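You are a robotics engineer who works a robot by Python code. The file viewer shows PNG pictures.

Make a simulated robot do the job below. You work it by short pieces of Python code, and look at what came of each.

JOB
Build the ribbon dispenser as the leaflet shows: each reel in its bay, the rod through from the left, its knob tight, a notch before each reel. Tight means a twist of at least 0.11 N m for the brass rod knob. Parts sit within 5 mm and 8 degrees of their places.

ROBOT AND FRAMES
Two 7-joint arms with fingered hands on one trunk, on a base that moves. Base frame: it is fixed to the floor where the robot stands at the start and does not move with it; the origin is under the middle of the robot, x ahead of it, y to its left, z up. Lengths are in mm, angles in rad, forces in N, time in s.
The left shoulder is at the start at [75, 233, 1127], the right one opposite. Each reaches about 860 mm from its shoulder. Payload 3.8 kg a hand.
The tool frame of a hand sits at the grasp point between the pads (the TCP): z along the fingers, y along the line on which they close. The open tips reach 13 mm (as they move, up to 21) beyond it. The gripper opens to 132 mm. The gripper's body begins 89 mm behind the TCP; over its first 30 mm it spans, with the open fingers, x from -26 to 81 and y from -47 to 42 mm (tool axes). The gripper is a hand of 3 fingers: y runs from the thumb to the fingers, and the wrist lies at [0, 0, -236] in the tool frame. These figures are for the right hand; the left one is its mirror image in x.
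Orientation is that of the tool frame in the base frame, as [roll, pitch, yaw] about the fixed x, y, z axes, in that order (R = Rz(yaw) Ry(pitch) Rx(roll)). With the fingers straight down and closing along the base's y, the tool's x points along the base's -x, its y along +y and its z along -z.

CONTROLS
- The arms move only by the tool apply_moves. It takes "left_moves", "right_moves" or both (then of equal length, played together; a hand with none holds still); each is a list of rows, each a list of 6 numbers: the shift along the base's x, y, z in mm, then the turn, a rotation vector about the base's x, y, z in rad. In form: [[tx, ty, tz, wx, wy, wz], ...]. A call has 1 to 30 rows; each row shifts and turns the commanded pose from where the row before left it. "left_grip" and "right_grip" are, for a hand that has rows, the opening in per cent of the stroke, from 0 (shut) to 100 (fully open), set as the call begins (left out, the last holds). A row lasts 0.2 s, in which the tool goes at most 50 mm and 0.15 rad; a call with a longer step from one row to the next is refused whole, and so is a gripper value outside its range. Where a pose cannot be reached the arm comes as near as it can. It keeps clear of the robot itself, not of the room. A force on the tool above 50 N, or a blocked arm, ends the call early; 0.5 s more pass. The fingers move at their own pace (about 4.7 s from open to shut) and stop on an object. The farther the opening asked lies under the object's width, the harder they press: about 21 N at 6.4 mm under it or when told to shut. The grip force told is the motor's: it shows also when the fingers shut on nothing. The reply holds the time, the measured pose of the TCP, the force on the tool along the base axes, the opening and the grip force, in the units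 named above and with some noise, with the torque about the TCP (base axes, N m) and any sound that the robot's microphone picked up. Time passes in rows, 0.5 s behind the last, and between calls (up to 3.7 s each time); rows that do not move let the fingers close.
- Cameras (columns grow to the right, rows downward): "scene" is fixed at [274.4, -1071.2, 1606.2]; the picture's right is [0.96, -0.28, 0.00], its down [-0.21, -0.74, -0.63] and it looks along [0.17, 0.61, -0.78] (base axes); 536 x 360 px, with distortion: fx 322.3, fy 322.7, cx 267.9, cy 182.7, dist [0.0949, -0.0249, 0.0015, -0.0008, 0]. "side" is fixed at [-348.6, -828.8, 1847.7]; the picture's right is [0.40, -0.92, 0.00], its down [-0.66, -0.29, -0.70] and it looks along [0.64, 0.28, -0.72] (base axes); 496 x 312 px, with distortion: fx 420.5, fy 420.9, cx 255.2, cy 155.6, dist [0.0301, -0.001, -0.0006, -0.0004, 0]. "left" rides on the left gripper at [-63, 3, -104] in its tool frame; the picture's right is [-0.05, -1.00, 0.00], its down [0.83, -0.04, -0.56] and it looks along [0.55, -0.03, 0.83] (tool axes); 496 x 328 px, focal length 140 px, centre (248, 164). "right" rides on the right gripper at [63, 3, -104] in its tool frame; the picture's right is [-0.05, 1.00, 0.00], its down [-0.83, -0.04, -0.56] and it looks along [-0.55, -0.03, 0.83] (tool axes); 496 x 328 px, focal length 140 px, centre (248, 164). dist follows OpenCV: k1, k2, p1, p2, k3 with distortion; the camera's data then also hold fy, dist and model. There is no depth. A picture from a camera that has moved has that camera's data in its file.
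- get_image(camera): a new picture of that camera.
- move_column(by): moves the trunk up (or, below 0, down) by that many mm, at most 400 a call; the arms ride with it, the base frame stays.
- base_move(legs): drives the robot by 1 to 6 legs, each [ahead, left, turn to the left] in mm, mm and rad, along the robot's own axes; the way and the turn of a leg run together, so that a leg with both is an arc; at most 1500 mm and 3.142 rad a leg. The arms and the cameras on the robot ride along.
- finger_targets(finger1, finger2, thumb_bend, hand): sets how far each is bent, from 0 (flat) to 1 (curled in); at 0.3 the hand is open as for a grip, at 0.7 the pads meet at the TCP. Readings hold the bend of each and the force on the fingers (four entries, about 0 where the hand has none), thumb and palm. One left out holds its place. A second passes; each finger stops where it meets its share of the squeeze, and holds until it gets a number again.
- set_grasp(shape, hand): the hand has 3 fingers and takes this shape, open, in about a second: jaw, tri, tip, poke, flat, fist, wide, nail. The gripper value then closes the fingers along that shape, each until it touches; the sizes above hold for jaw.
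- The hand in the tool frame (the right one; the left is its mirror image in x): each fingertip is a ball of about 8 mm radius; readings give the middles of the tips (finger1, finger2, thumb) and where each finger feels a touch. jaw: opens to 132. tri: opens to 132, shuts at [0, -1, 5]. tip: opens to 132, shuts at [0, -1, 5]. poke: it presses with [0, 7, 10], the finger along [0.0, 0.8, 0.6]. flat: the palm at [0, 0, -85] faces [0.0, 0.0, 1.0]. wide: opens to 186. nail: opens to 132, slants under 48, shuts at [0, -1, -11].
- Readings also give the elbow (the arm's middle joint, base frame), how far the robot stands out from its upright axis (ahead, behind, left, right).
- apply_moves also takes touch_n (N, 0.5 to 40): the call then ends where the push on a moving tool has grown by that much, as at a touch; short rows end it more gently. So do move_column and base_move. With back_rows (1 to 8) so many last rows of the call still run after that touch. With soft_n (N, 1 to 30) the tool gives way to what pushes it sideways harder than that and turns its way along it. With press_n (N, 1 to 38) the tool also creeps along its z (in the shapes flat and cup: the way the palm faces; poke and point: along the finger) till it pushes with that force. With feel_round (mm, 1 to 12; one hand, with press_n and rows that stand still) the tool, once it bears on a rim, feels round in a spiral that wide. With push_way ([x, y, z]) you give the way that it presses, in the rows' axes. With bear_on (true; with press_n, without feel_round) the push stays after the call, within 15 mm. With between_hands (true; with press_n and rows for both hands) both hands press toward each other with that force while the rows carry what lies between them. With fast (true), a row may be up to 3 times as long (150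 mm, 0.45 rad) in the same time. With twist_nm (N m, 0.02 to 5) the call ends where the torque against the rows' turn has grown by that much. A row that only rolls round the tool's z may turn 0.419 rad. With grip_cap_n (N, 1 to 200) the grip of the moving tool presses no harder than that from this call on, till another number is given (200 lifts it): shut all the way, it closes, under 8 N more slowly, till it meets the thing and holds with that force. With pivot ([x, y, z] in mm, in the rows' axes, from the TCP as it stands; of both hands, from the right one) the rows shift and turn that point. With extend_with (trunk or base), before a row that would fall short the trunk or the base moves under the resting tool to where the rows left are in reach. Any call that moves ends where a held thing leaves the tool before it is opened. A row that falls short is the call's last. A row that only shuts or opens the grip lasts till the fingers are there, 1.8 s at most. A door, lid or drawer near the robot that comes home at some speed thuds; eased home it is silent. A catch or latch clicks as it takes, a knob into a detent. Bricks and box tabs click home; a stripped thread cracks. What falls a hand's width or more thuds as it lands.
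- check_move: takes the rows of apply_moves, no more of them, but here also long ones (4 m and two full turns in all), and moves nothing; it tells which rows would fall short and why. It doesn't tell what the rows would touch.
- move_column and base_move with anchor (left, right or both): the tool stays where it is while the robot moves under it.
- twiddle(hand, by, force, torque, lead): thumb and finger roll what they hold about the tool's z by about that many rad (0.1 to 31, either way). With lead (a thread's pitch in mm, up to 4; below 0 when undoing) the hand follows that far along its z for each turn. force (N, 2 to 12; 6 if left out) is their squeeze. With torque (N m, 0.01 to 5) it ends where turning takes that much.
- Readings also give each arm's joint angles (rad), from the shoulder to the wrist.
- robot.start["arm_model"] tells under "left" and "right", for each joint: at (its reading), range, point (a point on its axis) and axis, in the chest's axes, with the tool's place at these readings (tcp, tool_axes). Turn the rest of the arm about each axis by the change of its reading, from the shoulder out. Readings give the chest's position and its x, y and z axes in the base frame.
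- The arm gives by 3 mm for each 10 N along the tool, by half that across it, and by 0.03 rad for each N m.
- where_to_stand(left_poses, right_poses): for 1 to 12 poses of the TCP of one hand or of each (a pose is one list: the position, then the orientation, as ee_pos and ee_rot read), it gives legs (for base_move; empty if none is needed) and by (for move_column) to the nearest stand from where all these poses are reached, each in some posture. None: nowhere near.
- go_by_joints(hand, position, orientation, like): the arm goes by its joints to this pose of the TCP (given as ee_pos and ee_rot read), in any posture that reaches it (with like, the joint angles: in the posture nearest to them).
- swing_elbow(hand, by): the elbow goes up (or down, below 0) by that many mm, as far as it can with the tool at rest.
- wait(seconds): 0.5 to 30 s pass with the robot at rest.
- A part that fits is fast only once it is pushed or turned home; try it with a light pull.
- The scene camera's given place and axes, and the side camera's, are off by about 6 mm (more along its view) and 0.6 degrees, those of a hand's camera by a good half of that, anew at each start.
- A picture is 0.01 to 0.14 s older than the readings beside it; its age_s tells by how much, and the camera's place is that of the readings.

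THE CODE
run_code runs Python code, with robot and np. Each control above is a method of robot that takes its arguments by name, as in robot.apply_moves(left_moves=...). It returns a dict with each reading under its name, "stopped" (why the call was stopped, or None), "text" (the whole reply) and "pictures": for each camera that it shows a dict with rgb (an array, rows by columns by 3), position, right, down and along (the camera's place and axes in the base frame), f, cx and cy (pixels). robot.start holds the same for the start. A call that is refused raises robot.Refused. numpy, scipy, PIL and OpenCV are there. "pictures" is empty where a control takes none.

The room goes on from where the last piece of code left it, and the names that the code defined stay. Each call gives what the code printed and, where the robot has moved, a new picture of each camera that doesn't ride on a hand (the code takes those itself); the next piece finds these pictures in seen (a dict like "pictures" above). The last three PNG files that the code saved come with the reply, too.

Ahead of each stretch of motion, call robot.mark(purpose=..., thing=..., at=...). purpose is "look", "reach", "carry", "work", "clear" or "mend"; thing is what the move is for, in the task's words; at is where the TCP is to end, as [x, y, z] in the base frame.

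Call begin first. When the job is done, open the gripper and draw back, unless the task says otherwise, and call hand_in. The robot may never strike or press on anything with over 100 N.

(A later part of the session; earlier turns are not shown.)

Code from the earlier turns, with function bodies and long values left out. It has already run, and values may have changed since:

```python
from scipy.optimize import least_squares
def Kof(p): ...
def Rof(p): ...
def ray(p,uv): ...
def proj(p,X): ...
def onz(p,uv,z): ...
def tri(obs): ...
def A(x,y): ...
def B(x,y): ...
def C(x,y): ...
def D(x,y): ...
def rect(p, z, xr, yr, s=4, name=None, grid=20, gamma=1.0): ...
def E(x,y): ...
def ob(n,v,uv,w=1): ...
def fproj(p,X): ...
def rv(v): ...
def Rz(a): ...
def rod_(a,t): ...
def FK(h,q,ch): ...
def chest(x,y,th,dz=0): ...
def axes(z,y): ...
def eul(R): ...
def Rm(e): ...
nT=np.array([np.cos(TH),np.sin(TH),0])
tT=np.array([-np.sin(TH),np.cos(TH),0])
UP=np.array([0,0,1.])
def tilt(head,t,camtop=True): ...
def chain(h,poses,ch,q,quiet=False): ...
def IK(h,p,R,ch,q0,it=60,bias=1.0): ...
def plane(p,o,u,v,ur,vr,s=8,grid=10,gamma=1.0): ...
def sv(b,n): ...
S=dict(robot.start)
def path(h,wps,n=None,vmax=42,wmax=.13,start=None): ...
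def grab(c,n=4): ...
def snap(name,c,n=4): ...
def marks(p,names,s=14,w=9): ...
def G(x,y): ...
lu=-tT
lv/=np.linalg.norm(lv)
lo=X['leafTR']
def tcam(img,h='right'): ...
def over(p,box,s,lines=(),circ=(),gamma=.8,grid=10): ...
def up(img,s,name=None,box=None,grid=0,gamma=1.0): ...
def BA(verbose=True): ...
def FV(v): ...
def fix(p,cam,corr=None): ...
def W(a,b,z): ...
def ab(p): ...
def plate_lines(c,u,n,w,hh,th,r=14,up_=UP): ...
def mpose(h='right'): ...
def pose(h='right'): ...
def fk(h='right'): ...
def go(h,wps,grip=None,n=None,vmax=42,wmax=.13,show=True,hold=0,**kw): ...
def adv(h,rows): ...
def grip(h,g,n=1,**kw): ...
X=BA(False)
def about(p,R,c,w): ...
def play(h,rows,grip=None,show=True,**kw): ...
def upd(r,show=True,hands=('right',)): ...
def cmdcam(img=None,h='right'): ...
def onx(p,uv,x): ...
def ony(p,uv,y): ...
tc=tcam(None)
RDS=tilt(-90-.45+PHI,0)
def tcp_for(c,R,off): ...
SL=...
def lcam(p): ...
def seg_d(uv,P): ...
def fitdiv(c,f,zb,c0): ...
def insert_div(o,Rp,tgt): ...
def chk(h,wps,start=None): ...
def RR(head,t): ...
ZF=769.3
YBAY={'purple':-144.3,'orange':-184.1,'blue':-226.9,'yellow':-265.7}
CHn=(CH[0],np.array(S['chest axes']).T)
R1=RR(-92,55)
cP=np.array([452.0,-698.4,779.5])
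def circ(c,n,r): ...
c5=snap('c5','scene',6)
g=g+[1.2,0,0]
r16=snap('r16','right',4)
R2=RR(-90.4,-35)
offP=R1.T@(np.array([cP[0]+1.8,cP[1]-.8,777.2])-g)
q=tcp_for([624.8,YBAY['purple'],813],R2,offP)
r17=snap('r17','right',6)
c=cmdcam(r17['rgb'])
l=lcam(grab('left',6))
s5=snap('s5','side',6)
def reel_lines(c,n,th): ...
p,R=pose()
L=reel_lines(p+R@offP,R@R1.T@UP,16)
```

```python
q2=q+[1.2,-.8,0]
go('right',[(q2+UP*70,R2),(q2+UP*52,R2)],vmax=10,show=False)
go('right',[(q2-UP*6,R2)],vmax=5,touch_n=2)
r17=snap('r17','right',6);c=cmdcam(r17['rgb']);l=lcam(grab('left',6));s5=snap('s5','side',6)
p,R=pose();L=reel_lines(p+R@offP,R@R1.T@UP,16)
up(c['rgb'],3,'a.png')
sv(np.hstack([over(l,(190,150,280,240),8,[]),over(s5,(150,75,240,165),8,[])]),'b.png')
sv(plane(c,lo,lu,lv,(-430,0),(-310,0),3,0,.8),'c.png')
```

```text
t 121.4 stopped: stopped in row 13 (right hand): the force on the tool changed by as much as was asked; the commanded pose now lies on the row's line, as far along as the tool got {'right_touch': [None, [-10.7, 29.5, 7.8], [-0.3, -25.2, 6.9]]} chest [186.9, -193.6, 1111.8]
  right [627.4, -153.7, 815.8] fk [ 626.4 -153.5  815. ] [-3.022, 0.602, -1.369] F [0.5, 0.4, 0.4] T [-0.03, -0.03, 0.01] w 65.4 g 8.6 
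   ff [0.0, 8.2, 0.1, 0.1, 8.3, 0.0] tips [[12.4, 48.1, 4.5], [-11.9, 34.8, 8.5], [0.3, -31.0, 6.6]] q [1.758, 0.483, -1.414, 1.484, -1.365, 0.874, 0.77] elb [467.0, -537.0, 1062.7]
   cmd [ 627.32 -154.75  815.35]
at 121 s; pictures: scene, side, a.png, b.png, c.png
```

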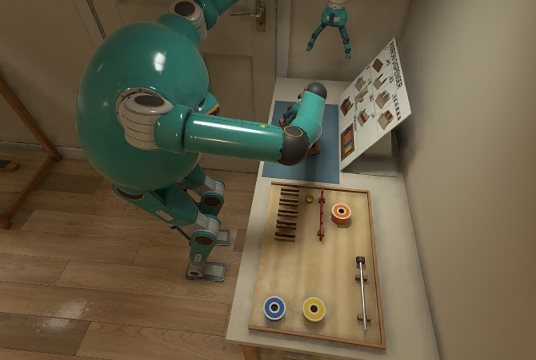

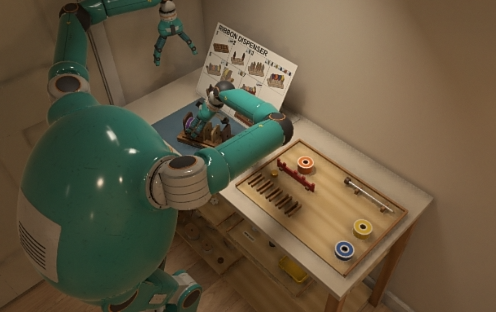

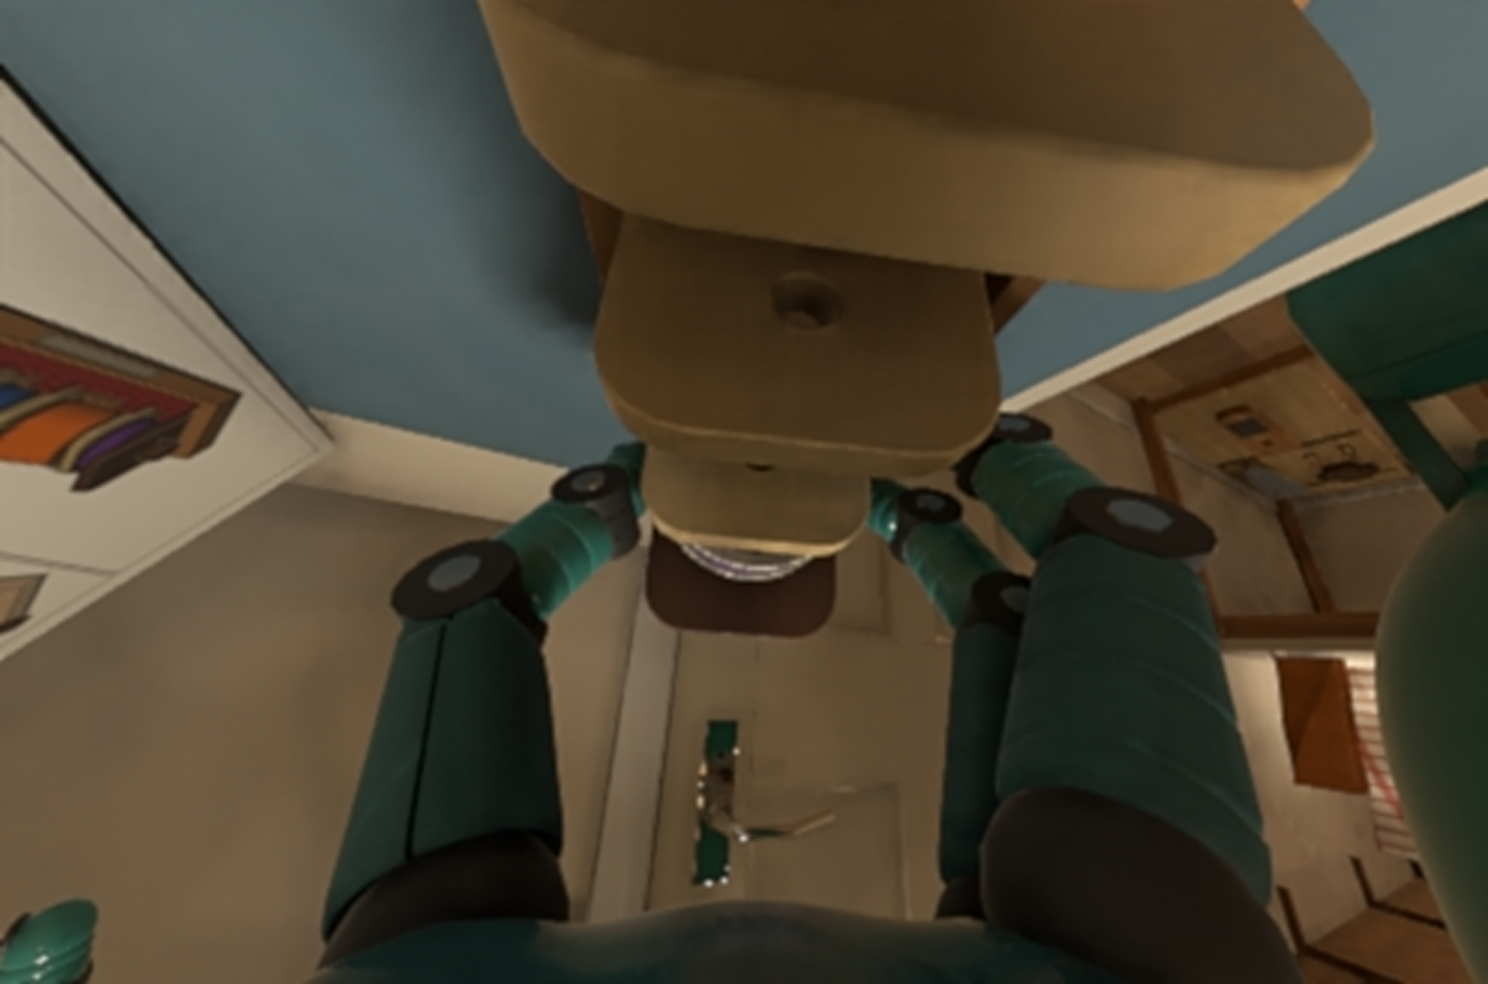

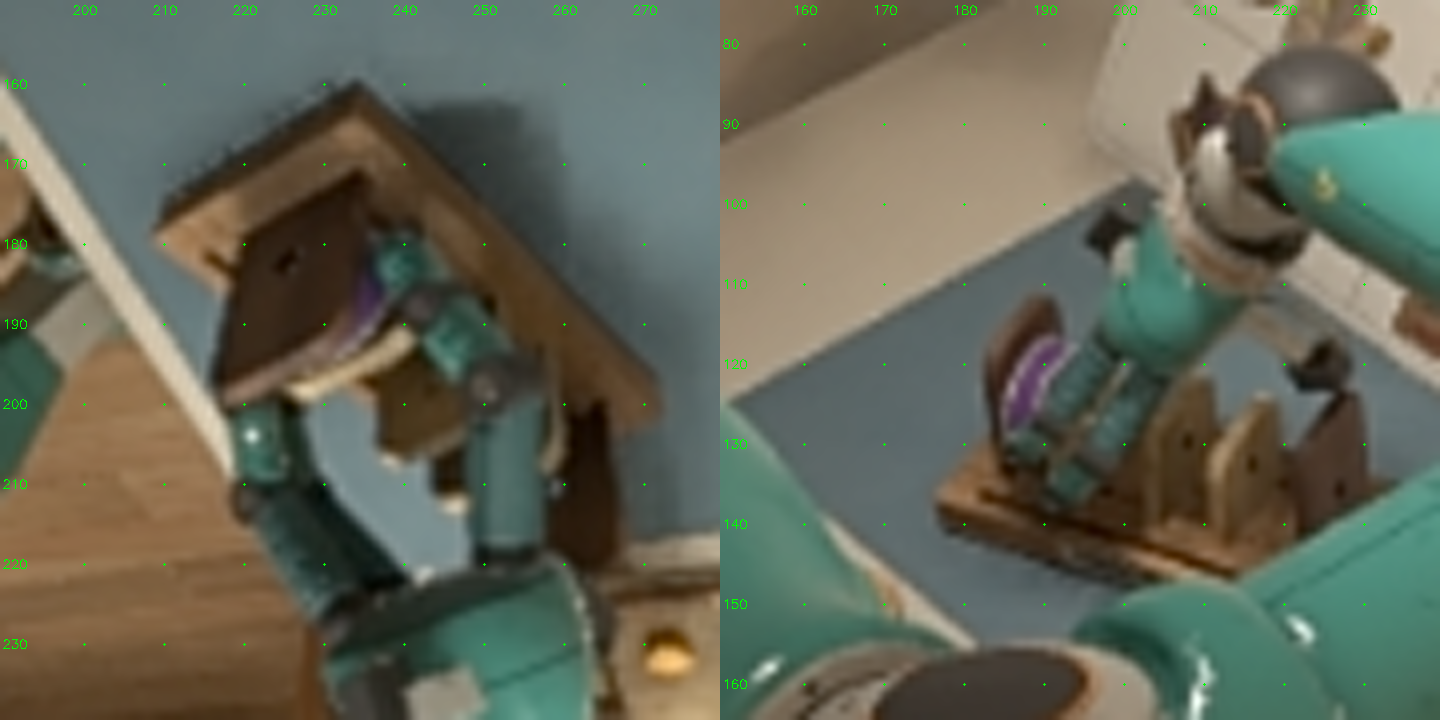

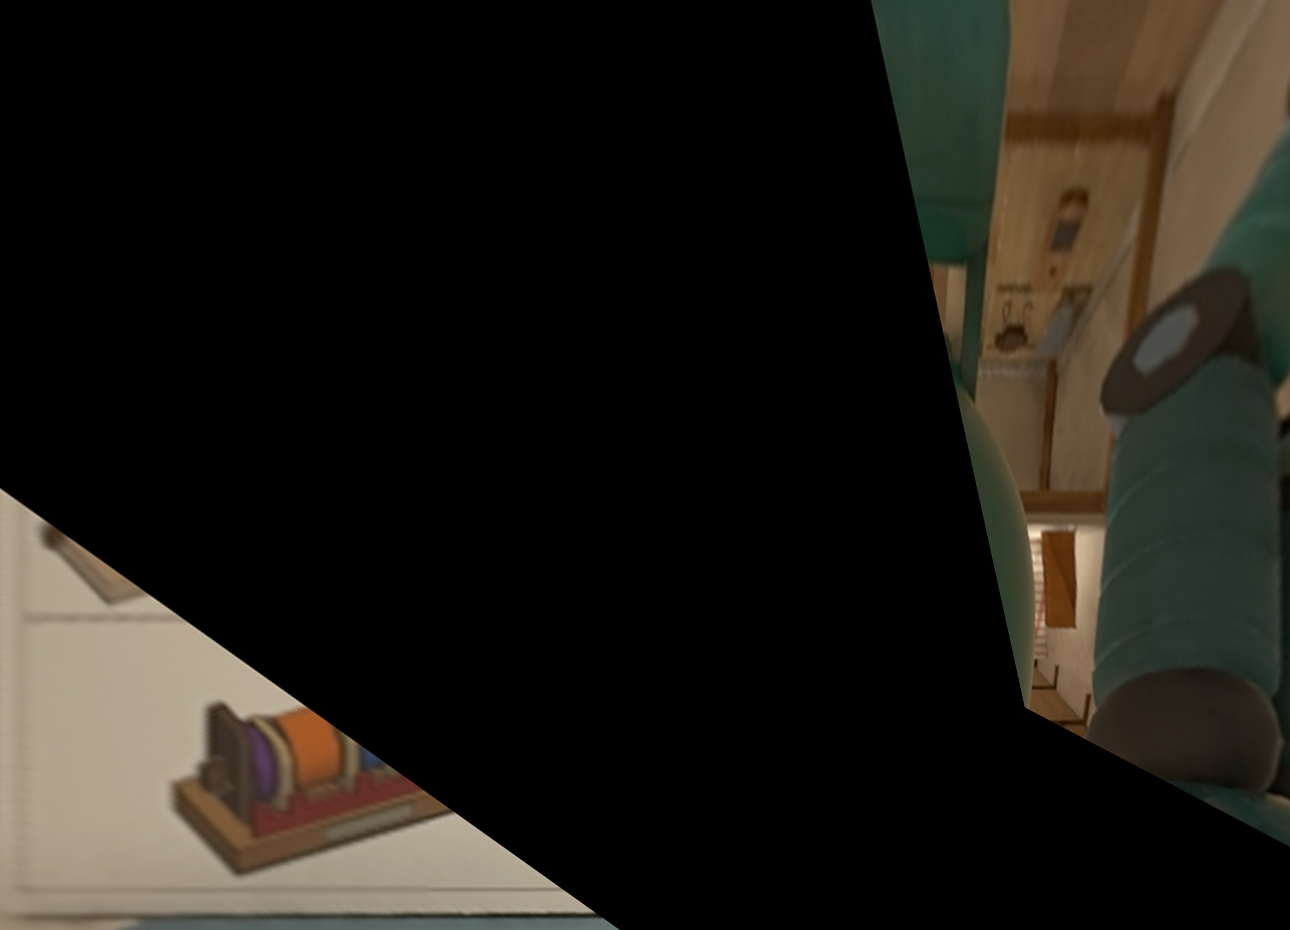

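```python
r3=FV('r3')
sv(np.vstack([plane(r3,W(0,0,808),-tT,nT,(210,430),(200,235),6,10,.7),plane(FV('r7'),W(0,0,808),-tT,nT,(210,430),(200,235),6,10,.7),plane(FV('l1'),W(0,0,808),-tT,nT,(210,430),(200,235),6,10,.7),plane(FV('side'),W(215,0,0),-tT,UP,(210,430),(760,820),6,10,.7),plane(FV('r10'),W(215,0,0),-tT,UP,(210,430),(760,820),6,10,.7)]),'a.png')
for n,uv,x in [('f1 distal49',(336.5,140.4),21.5),('f1 mid49',(379.5,171),23),('th distal50',(172.5,163.5),9.5),('th distal31',(195.5,159.3),9.5),('th mid31',(151,189.6),11),('f2 d35',(310,166.7),-2.5)]: print(n,onx(tc,uv,x))
def finger_pts(x,yt,sg):
    J=np.array([[x,yt,5],[x,yt+np.interp(yt,[10,50,74],[13.5,7,0]),-14.5],[x,np.interp(yt,[10,32,50,74],[40,51,58,62]),-44],[x,28,-85]]);J[:,1]*=sg
    rs=[8,9.5,11,11];out=[]
    for i in range(3):
        for t in np.linspace(0,1,5): out.append(np.r_[J[i]+(J[i+1]-J[i])*t,rs[i]+(rs[i+1]-rs[i])*t])
    return out
def hand_pts(f1,f2,th,h='right'):
    P=finger_pts(12,f1,1)+finger_pts(-12,f2,1)+finger_pts(0,th,-1)
    P+=[[0,y,z,27] for y in(-20,0,16) for z in(-110,-120)]+[[0,0,-150,31],[0,0,-180,33],[0,0,-210,35],[0,0,-236,42],[70,-6,-116,15],[70,12,-116,15],[45,3,-119,8],[-33,0,-108,9],[-33,0,-128,9]]
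    P=np.array(P,float)
    if h=='left': P[:,0]*=-1
    return P
MT=np.array([nT,tT,UP]).T
def boxd(P,c,hs,M=np.eye(3)):
    q=np.abs((P-c)@M)-hs;return np.linalg.norm(np.maximum(q,0),axis=1)+np.minimum(q.max(1),0)
def clear(p,R,HP,boxes):
    Wp=p+HP[:,:3]@R.T;return {n:(lambda d:(round(d.min(),1),int(d.argmin())))(boxd(Wp,*b)-HP[:,3]) for n,b in boxes.items()}
BOX={'bar':(W(217.5,-310.5,788.5),np.array([3.2,83,19.5]),MT),'floor':(W(200,-420,759.3),np.array([170,240,10]),MT)}
for th in(45,50,55):
  for hd in(-30,-40,-50,-60):
    R1=RR(hd,th);g=tcp_for([621.3,-588.1,790],R1,[-6,1,5])
    qq,e,er,ps=IK('right',g,R1,CHn,[1.5,1.1,-1.5,2,-2.5,1.4,.4],60)
    print(th,hd,clear(g,R1,hand_pts(49,43,43),BOX),qq,round(e+er*300))
```

```text
f1 distal49 [ 21.5   56.23 -17.63]
f1 mid49 [ 23.    55.82 -51.88]
th distal50 [  9.5  -53.05 -17.9 ]
th distal31 [  9.5  -38.17 -13.52]
th mid31 [ 11.   -51.69 -45.24]
f2 d35 [ -2.5   46.58 -11.61]
45 -30 {'bar': (np.float64(12.8), 24), 'floor': (np.float64(11.5), 30)} [ 1.31  1.19 -1.27  2.11 -2.73  1.34 -0.06] 0
45 -40 {'bar': (np.float64(7.2), 23), 'floor': (np.float64(11.5), 30)} [ 1.49  1.12 -1.46  2.07 -2.66  1.46  0.17] 0
45 -50 {'bar': (np.float64(2.5), 22), 'floor': (np.float64(11.5), 30)} [ 1.62  1.04 -1.58  2.   -2.55  1.55  0.36] 0
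45 -60 {'bar': (np.float64(-1.0), 22), 'floor': (np.float64(11.5), 30)} [ 1.71  0.96 -1.66  1.91 -2.42  1.61  0.51] 0
50 -30 {'bar': (np.float64(8.6), 24), 'floor': (np.float64(11.4), 30)} [ 1.39  1.19 -1.43  2.13 -2.83  1.35  0.08] 13
50 -40 {'bar': (np.float64(3.7), 23), 'floor': (np.float64(11.4), 30)} [ 1.58  1.1  -1.62  2.08 -2.75  1.48  0.3 ] 0
50 -50 {'bar': (np.float64(-0.3), 22), 'floor': (np.float64(11.4), 30)} [ 1.7   1.   -1.73  2.01 -2.61  1.58  0.48] 0
50 -60 {'bar': (np.float64(-3.5), 22), 'floor': (np.float64(11.4), 30)} [ 1.77  0.91 -1.78  1.91 -2.45  1.64  0.61] 0
55 -30 {'bar': (np.float64(4.4), 24), 'floor': (np.float64(11.3), 30)} [ 1.62  1.16 -1.78  2.15 -2.83  1.37  0.33] 66
55 -40 {'bar': (np.float64(0.1), 23), 'floor': (np.float64(11.3), 30)} [ 1.69  1.05 -1.81  2.09 -2.82  1.51  0.45] 0
55 -50 {'bar': (np.float64(-3.1), 22), 'floor': (np.float64(11.3), 30)} [ 1.77  0.95 -1.87  2.01 -2.65  1.61  0.6 ] 0
55 -60 {'bar': (np.float64(-6.1), 22), 'floor': (np.float64(11.3), 30)} [ 1.83  0.85 -1.9   1.9  -2.47  1.67  0.71] 0
at 121 s; pictures: a.png
```

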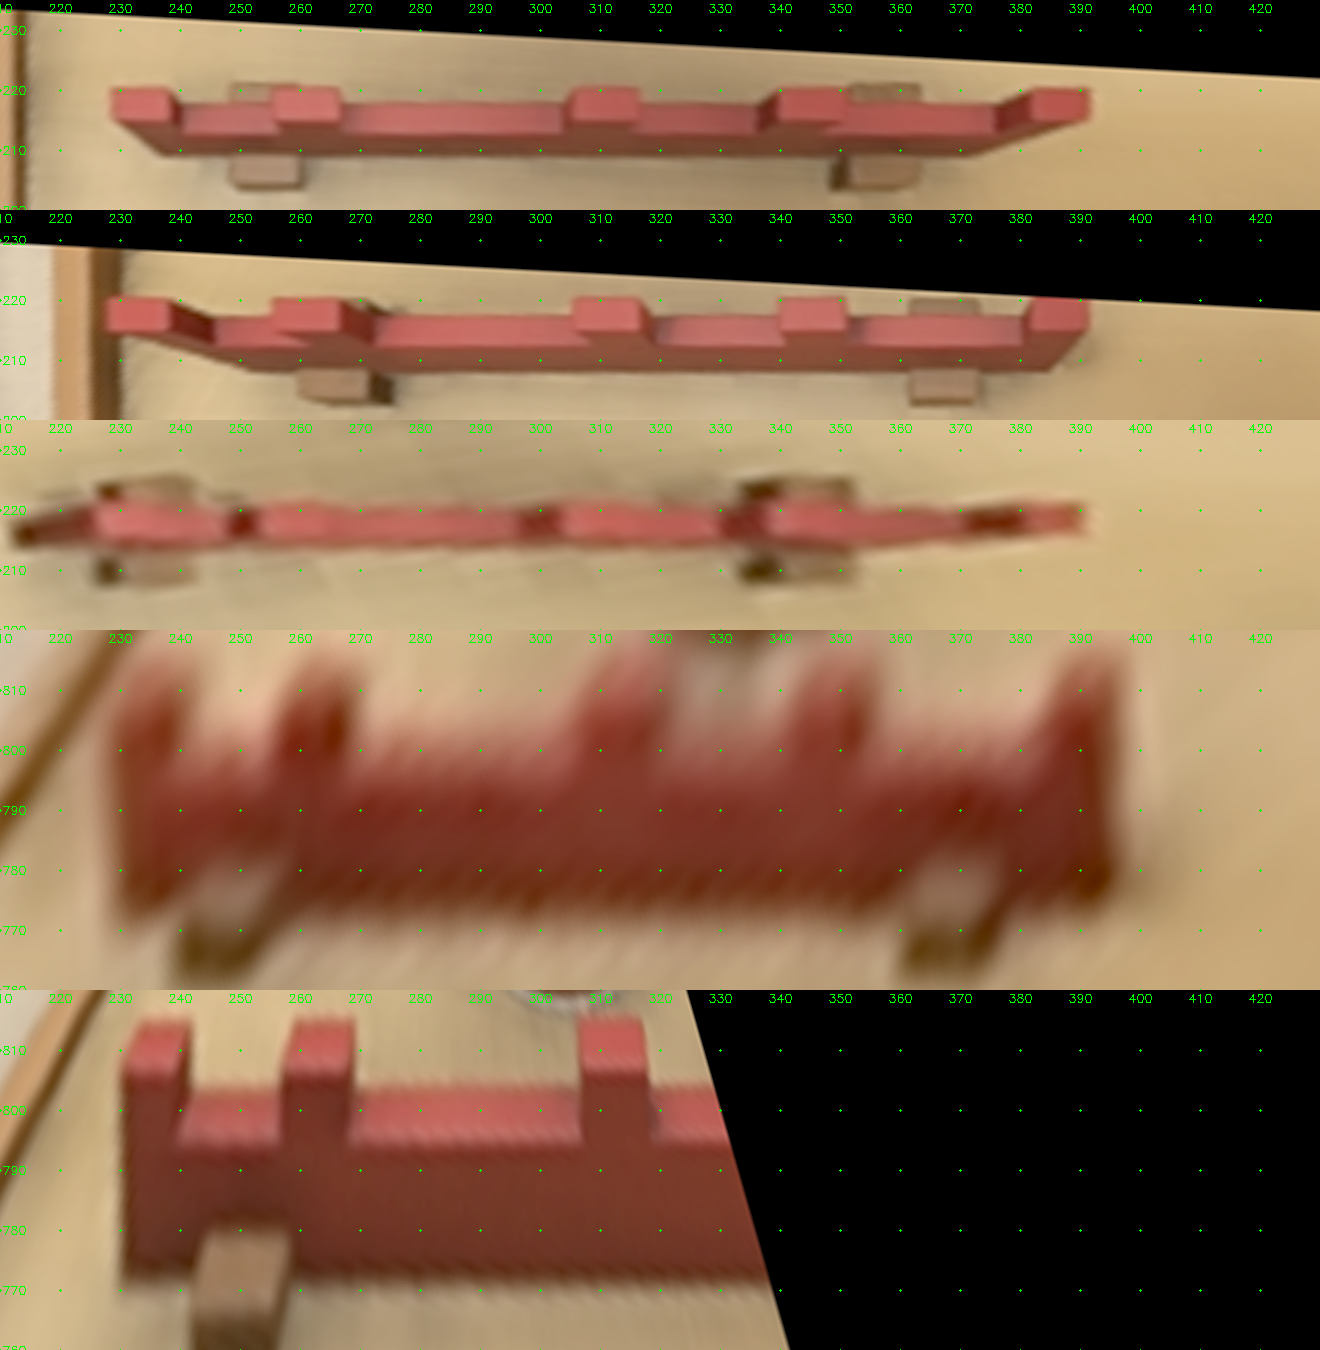

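```python
DB={'pl%d'%i:(SL[i]*[1,1,0]+UP*(770+hh/2),np.array([28.7,4,hh/2])) for i,hh in enumerate([86,66,66,66,86])}
DB['base']=(np.array([618,-208.5,773]),np.array([48.5,101.5,11]))
def mincl(p,R,HP,boxes):
    d=clear(p,R,HP,boxes);n=min(d,key=lambda k:d[k][0]);return n,float(d[n][0]),d[n][1]
R2o=RR(-90.4,-42);R1=RR(-37,48)
q=tcp_for([624.5,YBAY['orange'],813],R2o,[-7,2,7]);print({k:float(v[0]) for k,v in clear(q,R2o,hand_pts(49,35,31),DB).items()})
cO=np.array([621.3,-588.1,790]);g=tcp_for(cO,R1,[-6,1.5,7]);print(g,mincl(g,R1,hand_pts(49,46,46),BOX))
p,R=pose()
wp=[(p+[0,-10,65],R),([622,-380,915],RR(-65,5)),(g+UP*70,R1),(g+UP*35,R1)]
assert chk('right',wp+[(g,R1),(g+UP*80,R1),(q+UP*90,R2o),(q,R2o)])
robot.mark(purpose='clear',thing='purple reel',at=(p+[0,-10,65]).tolist())
upd(robot.finger_targets(finger2=.47,thumb_bend=.47,hand='right'))
robot.mark(purpose='reach',thing='orange reel',at=g.tolist())
go('right',wp,vmax=34,wmax=.12)
r18=snap('r18','right',4);c=cmdcam(r18['rgb'])
sv(over(c,(120,100,390,290),5,[circ([*cO[:2],z],UP,r) for z,r in((806.7,27.8),(806.7,8.5),(ZF,27.8))]),'a.png')
up(c['rgb'],3,'b.png',grid=20);
```

```text
{'pl0': 44.2, 'pl1': 15.4, 'pl2': 5.2, 'pl3': 4.4, 'pl4': 11.5, 'base': 4.6}
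[ 621.68 -585.24  798.88] ('bar', 6.7, 23)
every row is in reach
t 122.6 stopped: None {'left_mean force': [0.03, -0.15, -0.09], 'right_mean force': [-0.2, -0.13, 0.35]} chest [187.0, -193.6, 1111.8]
  right [627.4, -153.8, 815.7] fk [ 626.4 -153.5  815. ] [-3.022, 0.6, -1.368] F [0.0, -0.5, 0.3] T [-0.03, -0.01, 0.02] w 81.7 g 0.1 
   ff [0.0, 0.0, 0.0, 0.1, 0.1, 0.0] tips [[12.4, 48.1, 4.5], [-12.0, 45.8, 5.3], [0.0, -48.5, 4.4]] q [1.758, 0.483, -1.414, 1.484, -1.365, 0.874, 0.77] elb [464.2, -537.0, 1062.1]
t 126.8 stopped: None {} chest [187.8, -193.9, 1112.9]
  right [622.6, -582.7, 831.8] fk [ 622.4 -584.9  832.1] [2.958, -0.824, -0.394] F [0.5, 0.5, 0.2] T [-0.03, 0.0, -0.01] w 81.2 g 0.0 
   ff [0.0, 0.0, 0.1, 0.1, 0.0, 0.0] tips [[12.4, 48.1, 4.5], [-12.0, 45.8, 5.3], [-0.1, -47.3, 3.3]] q [1.874, 1.154, -1.878, 2.15, -2.618, 1.351, 0.377] elb [349.5, -696.0, 1146.8]
   cmd [ 621.68 -585.24  833.88]
at 127 s; pictures: scene, side, a.png, b.png
```

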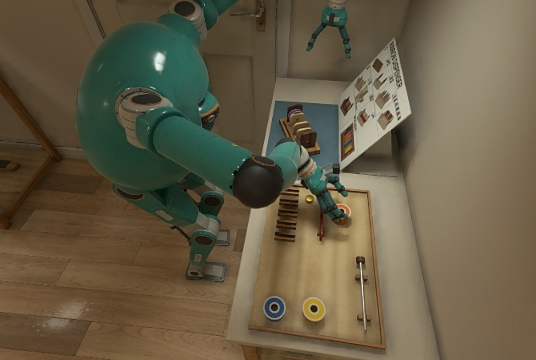

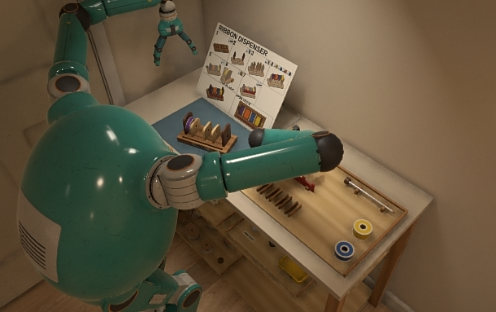

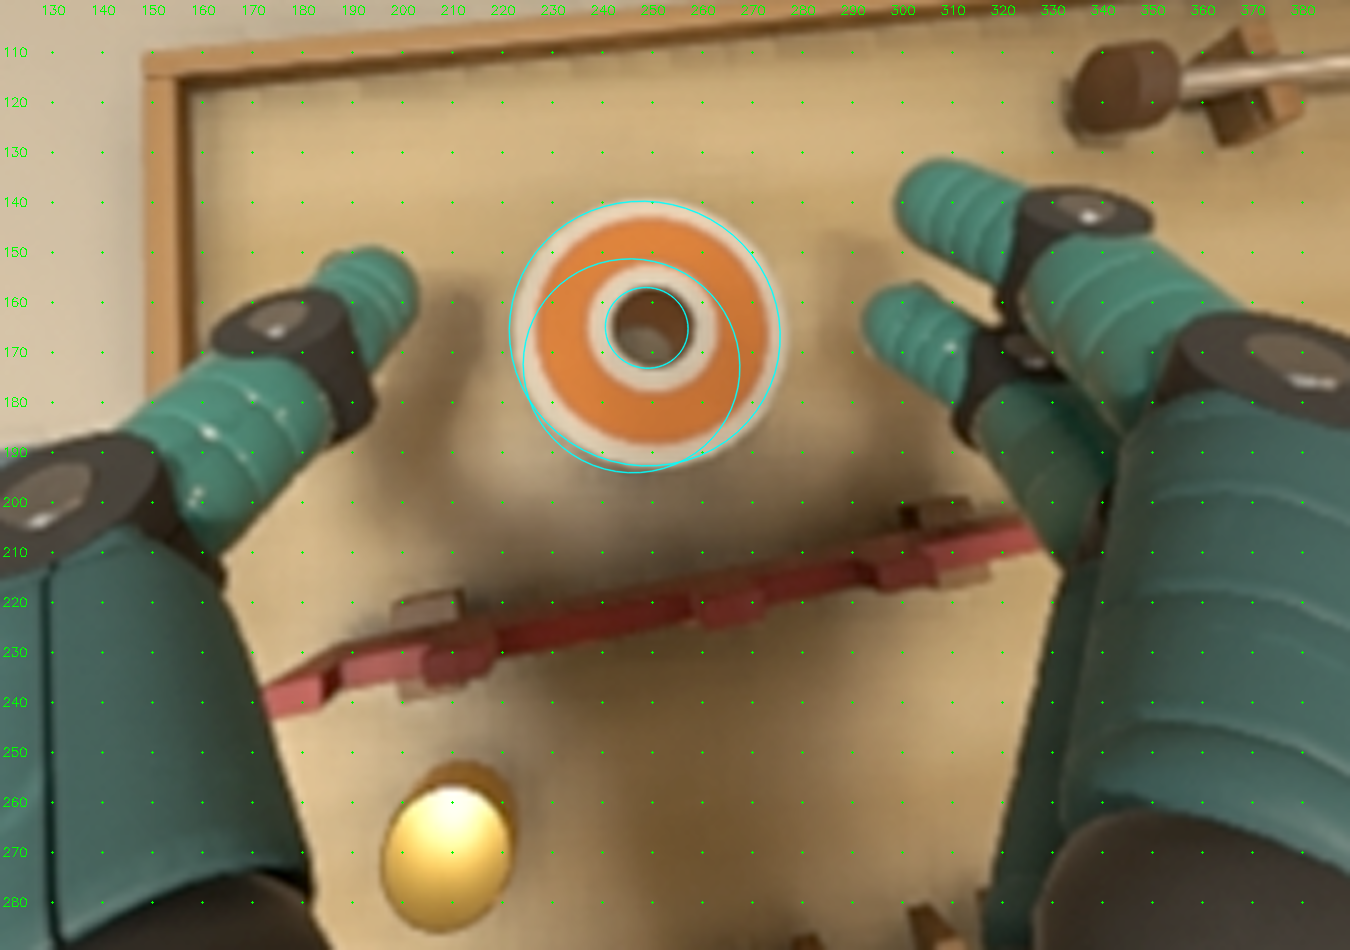

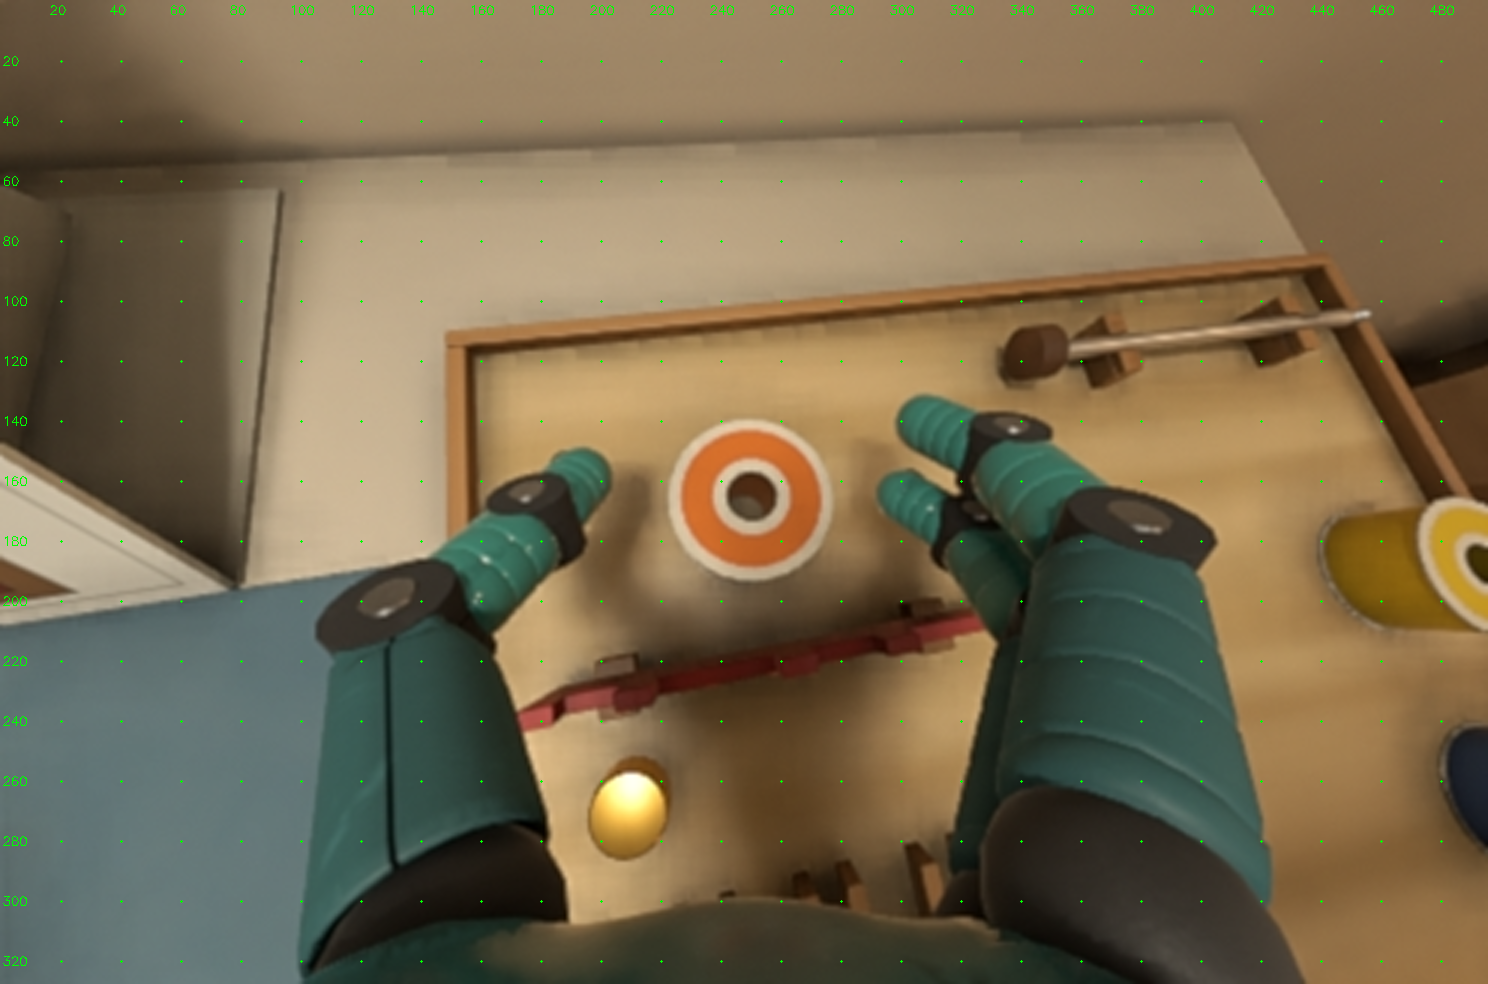

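```python
from scipy.ndimage import map_coordinates
def ringfit(c,c0,n,r=23.4):
    im=c['rgb'].astype(float).min(2);c0=np.array(c0,float)
    for it in range(2):
        U=(circ(c0,n,1)-c0)[:-1];rs=np.linspace(r-4.5,r+3,60);E=[]
        for u in U:
            uv=fproj(c,c0+rs[:,None]*u);v=map_coordinates(im,[uv[:,1],uv[:,0]],order=3);d=np.gradient(v);E.append(uv[d.argmax()])
        Dd=np.array([ray(c,e)[1] for e in E]);o=c['position']
        s=least_squares(lambda x:np.linalg.norm(o+Dd*(((x-o)@n)/(Dd@n))[:,None]-x,axis=1)-r,c0,loss='soft_l1',f_scale=.2);c0=s.x
    return c0,float(np.median(np.abs(s.fun)))
print(ringfit(c,[*cO[:2],806.7],UP))
def pick_reel(name,g,R1,R2,th,mid):
    go('right',[(g+UP*12,R1)],vmax=14,show=False)
    r=go('right',[(g,R1)],vmax=5,touch_n=2,show=False);assert not r['stopped']
    upd(robot.finger_targets(finger2=.66,thumb_bend=.66,hand='right'))
    assert min(S['right_finger forces'][1],S['right_finger forces'][4])>3
    c=cmdcam(grab('right',3)['rgb']);top,e=ringfit(c,X[name],UP);print('top in grasp',top,e)
    bias=top[2]-X[name][2];nt=R1.T@UP;ft=R1.T@(top-g);off=ft-nt*(th/2+bias)
    q=tcp_for([624.8,YBAY[name],813],R2,off)
    robot.mark(purpose='carry',thing=name+' reel to its bay',at=q.tolist())
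    go('right',[(g+UP*25,R1),(g+UP*70,R1),mid,(q+[-8,-50,105],R2),(q+UP*80,R2)],vmax=32,wmax=.09)
    c=cmdcam(grab('right',4)['rgb']);p,R=pose();top,e=ringfit(c,p+R@ft,R@nt);cc=top-R@nt*(th/2+bias);print('centre',cc,e,'bias',bias)
    L=reel_lines(cc,R@nt,th)
    for i in range(5): L+=plate_lines(SL[i]-UP*14,np.array([1.,0,0]),np.array([0,1.,0]),57.4,86 if i in(0,4) else 66,8)[:1] if SL[i][1]>c['position'][1]+20 else []
    sv(over(c,(150,40,370,230),5,L),'a.png')
    sv(np.hstack([over(lcam(grab('left',4)),(200,160,290,250),8,L[:3]),over(snap('s5','side',4),(160,75,250,165),8,L[:3])]),'b.png')
    return q,cc
q,cc=pick_reel('orange',g+R1[:,1]*1.0+UP*.5,R1,R2o,37.5,([622,-420,915],RR(-65,0)))
```

```text
(array([ 620.12, -588.59,  810.12]), 0.05888592007119087)
t 130.3 stopped: None {'left_mean force': [0.1, 0.17, -0.04], 'right_mean force': [0.1, 0.36, 0.63], 'right_touch': [None, [-9.9, 34.5, 8.1], [-0.6, -19.6, 6.7]]} chest [186.7, -193.8, 1111.5]
  right [622.1, -585.7, 799.9] fk [ 620.6 -585.   799.8] [2.956, -0.824, -0.392] F [0.4, 0.5, 1.1] T [-0.04, 0.04, 0.03] w 59.9 g 8.8 
   ff [0.1, 9.1, 0.1, 0.0, 9.3, 0.0] tips [[12.4, 48.1, 4.5], [-11.7, 40.7, 7.5], [0.5, -26.0, 7.0]] q [1.824, 1.108, -1.916, 2.105, -2.684, 1.332, 0.428] elb [360.3, -688.0, 1132.9]
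top in grasp [ 619.44 -593.68  806.92] 0.6128678045088023
t 135.9 stopped: None {'right_touch': [None, [-10.4, 35.2, 7.7], [-0.6, -19.2, 6.8]]} chest [188.2, -194.3, 1113.0]
  right [630.0, -195.0, 896.2] fk [ 631.  -195.2  895.8] [-2.984, 0.72, -1.347] F [-0.6, 0.0, -0.9] T [0.0, -0.03, -0.01] w 60.0 g 8.6 
   ff [0.0, 9.2, 0.0, 0.1, 9.1, 0.0] tips [[12.4, 48.1, 4.5], [-11.7, 40.7, 7.5], [0.5, -26.0, 7.0]] q [1.827, 0.686, -1.375, 1.595, -1.119, 0.86, 0.632] elb [448.0, -588.0, 1106.1]
   cmd [ 631.81 -195.8   896.18]
centre [ 623.5  -185.22  893.02] 0.07038511400957859 bias 0.31305020120532845
at 136 s; pictures: scene, side, a.png, b.png
```

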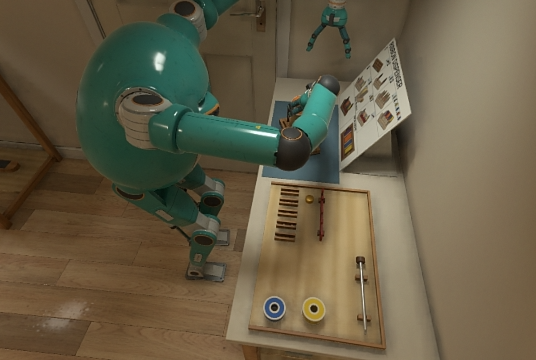

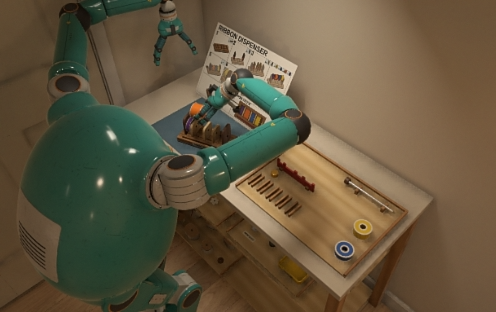

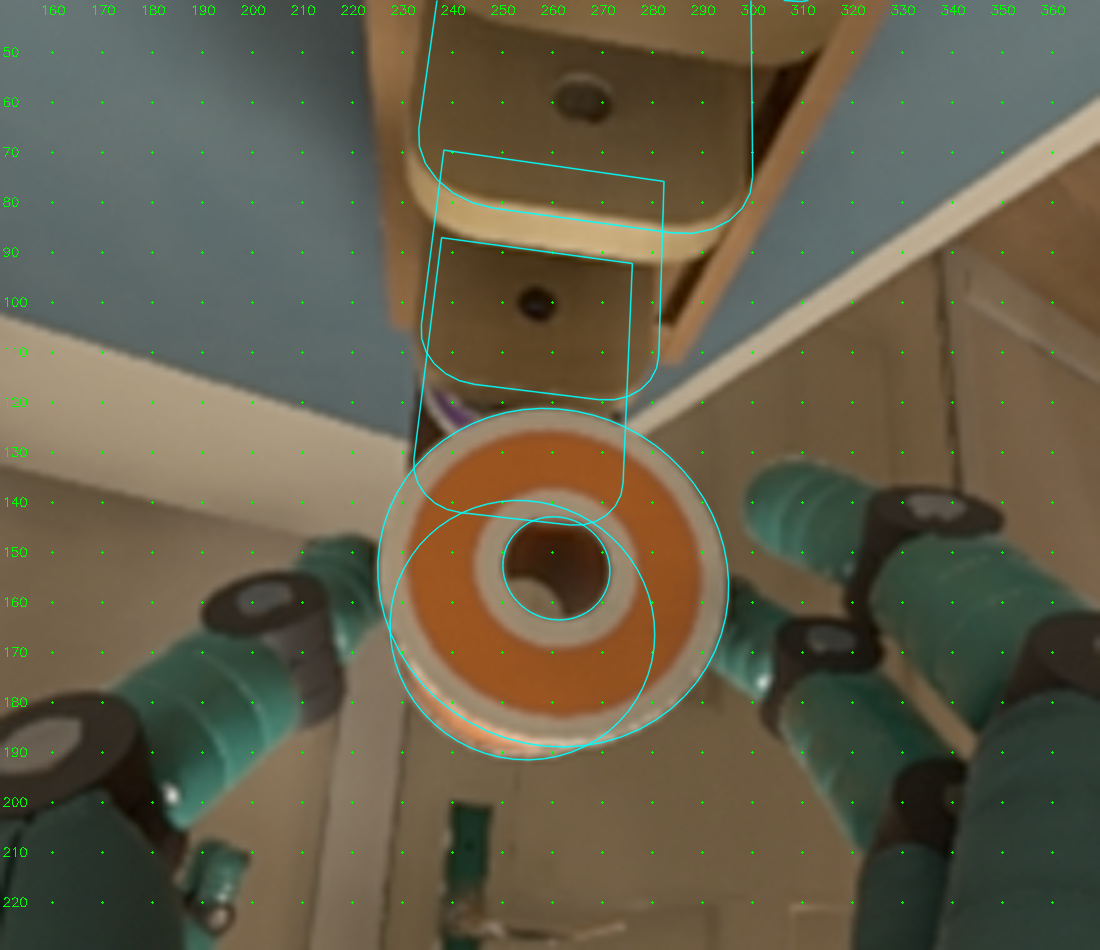

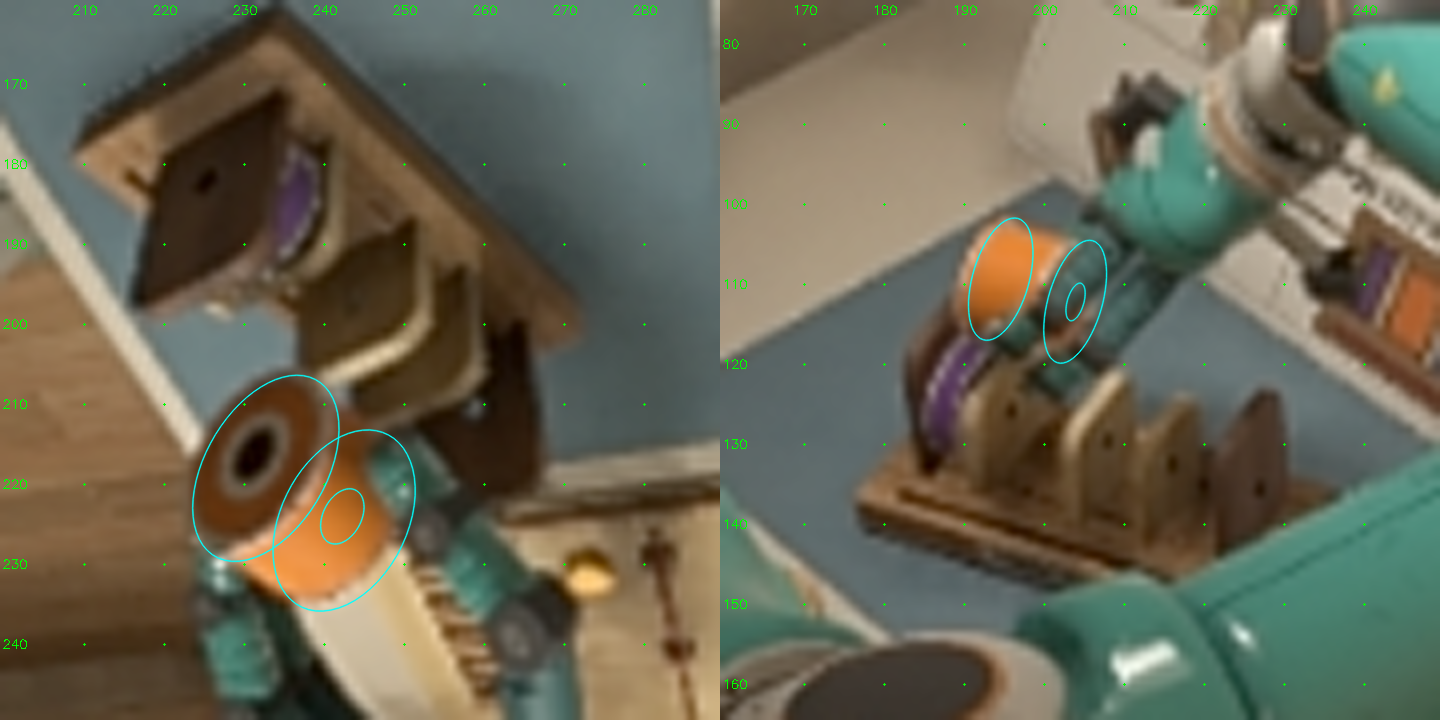

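```python
p,R=pose();print('pinch',p+R@[-5.5,8,7.2])
upd(robot.finger_targets(finger1=.41,hand='right'))
assert S['right_finger forces'][1]>5
q2=q+[1.9,.2,0]
go('right',[(q2+UP*70,R2o),(q2+UP*55,R2o)],vmax=10,show=False)
go('right',[(q2-UP*6,R2o)],vmax=5,touch_n=2);print(q2)
def look2(name='b.png'):
    sv(np.hstack([up(grab('left',4)['rgb'],7,None,(195,145,285,235)),up(grab('side',4)['rgb'],7,None,(160,80,250,170))]),name)
up(grab('right',2)['rgb'],2,'a.png');look2()
```

```text
pinch [ 623.04 -187.92  893.53]
t 136.8 stopped: None {'left_mean force': [-0.19, -0.11, -0.04], 'right_mean force': [-0.09, 0.13, -0.12], 'right_touch': [None, [-10.2, 34.0, 7.7], [-0.6, -18.5, 7.8]]} chest [188.2, -194.3, 1113.0]
  right [630.1, -195.3, 896.4] fk [ 631.2 -195.8  896. ] [-2.982, 0.72, -1.345] F [-0.1, 0.2, -0.2] T [-0.02, 0.01, 0.01] w 67.0 g 9.3 
   ff [0.1, 9.3, 0.1, 0.0, 9.2, 0.0] tips [[12.4, 55.6, 6.1], [-11.7, 40.7, 7.5], [0.5, -26.0, 7.0]] q [1.827, 0.688, -1.375, 1.597, -1.121, 0.859, 0.634] elb [447.5, -584.7, 1104.7]
t 141.3 stopped: stopped in row 14 (right hand): the force on the tool changed by as much as was asked; the commanded pose now lies on the row's line, as far along as the tool got {'right_touch': [None, [-9.8, 35.0, 7.6], [-0.7, -18.9, 7.1]]} chest [188.0, -194.3, 1113.3]
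  right [632.6, -194.7, 815.0] fk [ 632.9 -195.   815.2] [-2.982, 0.72, -1.345] F [0.3, -0.3, 0.8] T [0.02, -0.01, 0.0] w 67.0 g 9.4 
   ff [0.0, 9.4, 0.0, 0.0, 9.4, 0.1] tips [[12.4, 55.6, 6.1], [-11.7, 40.7, 7.5], [0.5, -26.0, 7.0]] q [1.712, 0.618, -1.443, 1.511, -1.162, 0.773, 0.527] elb [446.4, -577.4, 1065.1]
   cmd [ 633.71 -195.6   815.06]
[ 633.71 -195.6   816.18]
at 141 s; pictures: scene, side, a.png, b.png
```

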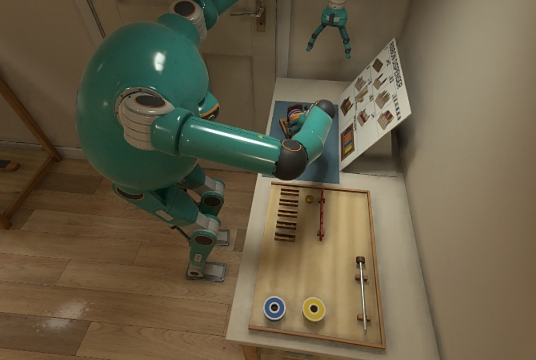

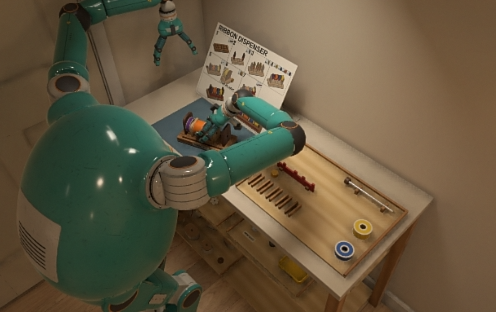

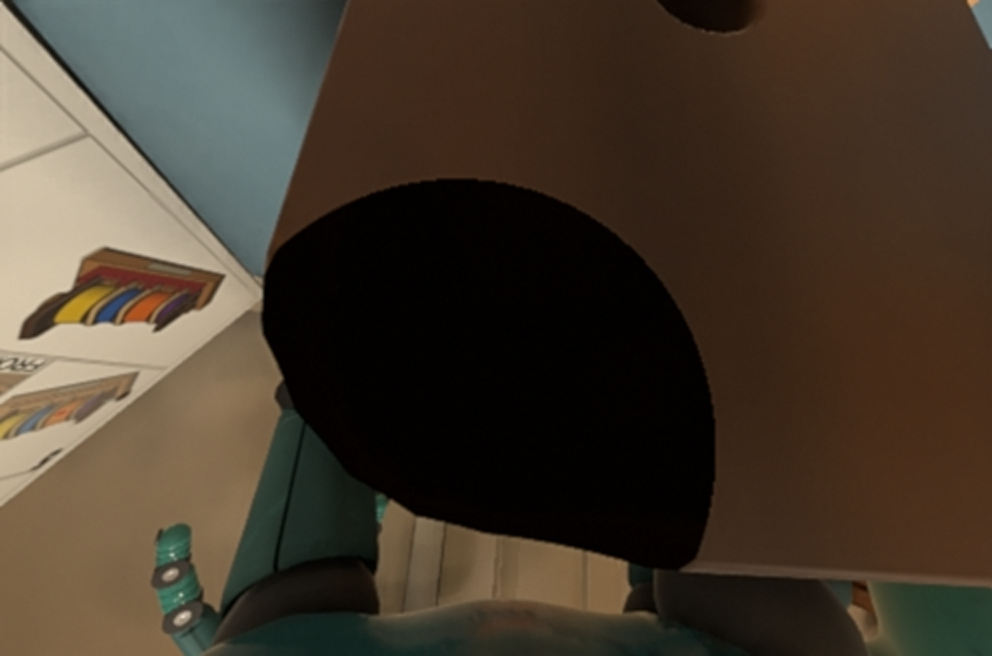

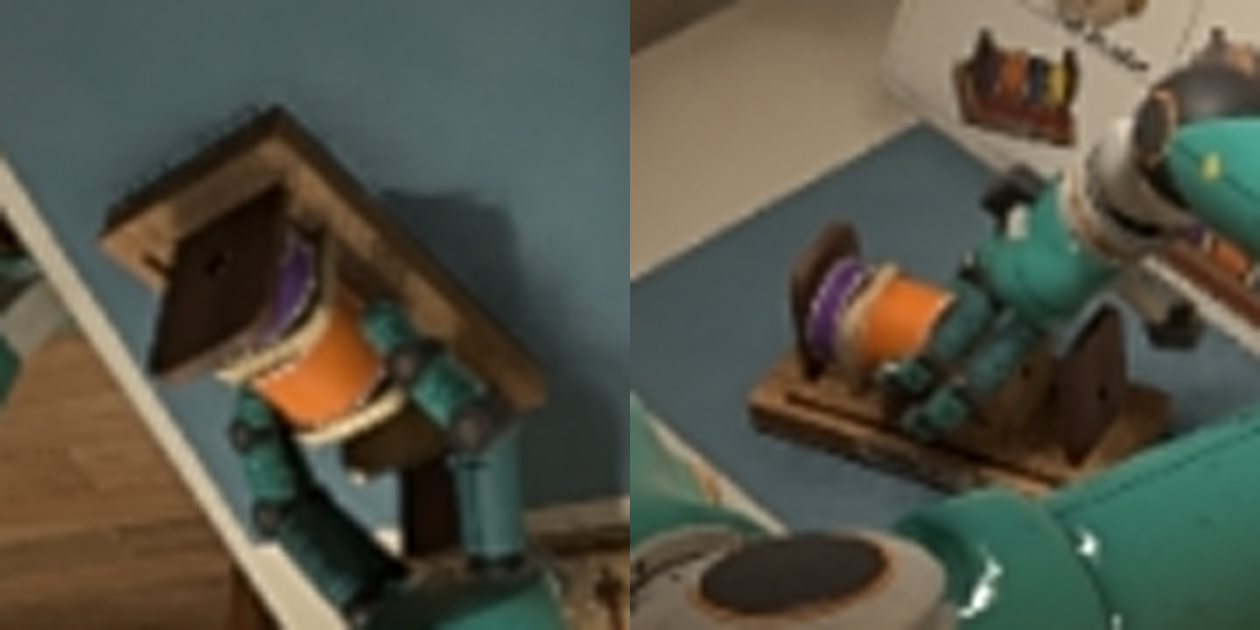

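```python
for n in('blue','yellow'):
    qq=tcp_for([624.5,YBAY[n],812],R2,[-7,7,7]);print(n,{k:float(v[0]) for k,v in clear(qq,R2,hand_pts(55,40,26),DB).items()})
R1=RR(-97,55);cB=np.array([355.1,-799.5,781.2]);g=tcp_for(cB,R1,[-6,3,7])
p,R=pose()
wp=[(p+[0,-8,65],R),([510,-510,905],RR(-94,8)),(g+UP*70,R1),(g+UP*32,R1)]
assert chk('right',wp+[(g,R1),(g+UP*80,R1),(qq+UP*90,R2),(qq,R2)])
robot.mark(purpose='clear',thing='orange reel',at=wp[0][0].tolist())
upd(robot.finger_targets(finger2=.44,thumb_bend=.49,hand='right'),False)
robot.mark(purpose='reach',thing='blue reel',at=g.tolist())
go('right',wp,vmax=36,wmax=.12)
r19=snap('r19','right',4);c=cmdcam(r19['rgb']);print(ringfit(c,X['blue'],UP),X['blue'])
sv(over(c,(60,60,390,290),4,[circ([*cB[:2],z],UP,r) for z,r in((790.8,27.8),(790.8,8.5),(ZF,27.8))]),'a.png');look2()
```

```text
blue {'pl0': 86.7, 'pl1': 57.8, 'pl2': 7.7, 'pl3': 1.4, 'pl4': -7.5, 'base': 6.2}
yellow {'pl0': 125.5, 'pl1': 96.5, 'pl2': 46.1, 'pl3': 11.3, 'pl4': 3.1, 'base': 6.2}
every row is in reach
t 147.4 stopped: None {} chest [188.0, -191.4, 1113.3]
  right [359.5, -794.6, 822.5] fk [ 359.1 -796.1  821.5] [2.898, -0.94, -1.397] F [-0.3, 0.8, 1.0] T [0.0, 0.01, 0.02] w 85.6 g 0.0 
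   ff [0.0, 0.0, 0.0, 0.0, 0.1, 0.0] tips [[12.4, 55.6, 6.1], [-11.8, 51.0, 5.8], [0.1, -44.3, 5.4]] q [1.824, 1.559, -2.145, 2.244, -2.419, 1.677, 0.981] elb [222.4, -744.8, 1168.9]
   cmd [ 359.38 -797.37  821.63]
(array([ 355.48, -800.43,  788.07]), 0.05894453105744901) [ 355.3  -799.2   790.78]
at 147 s; pictures: scene, side, a.png, b.png
```

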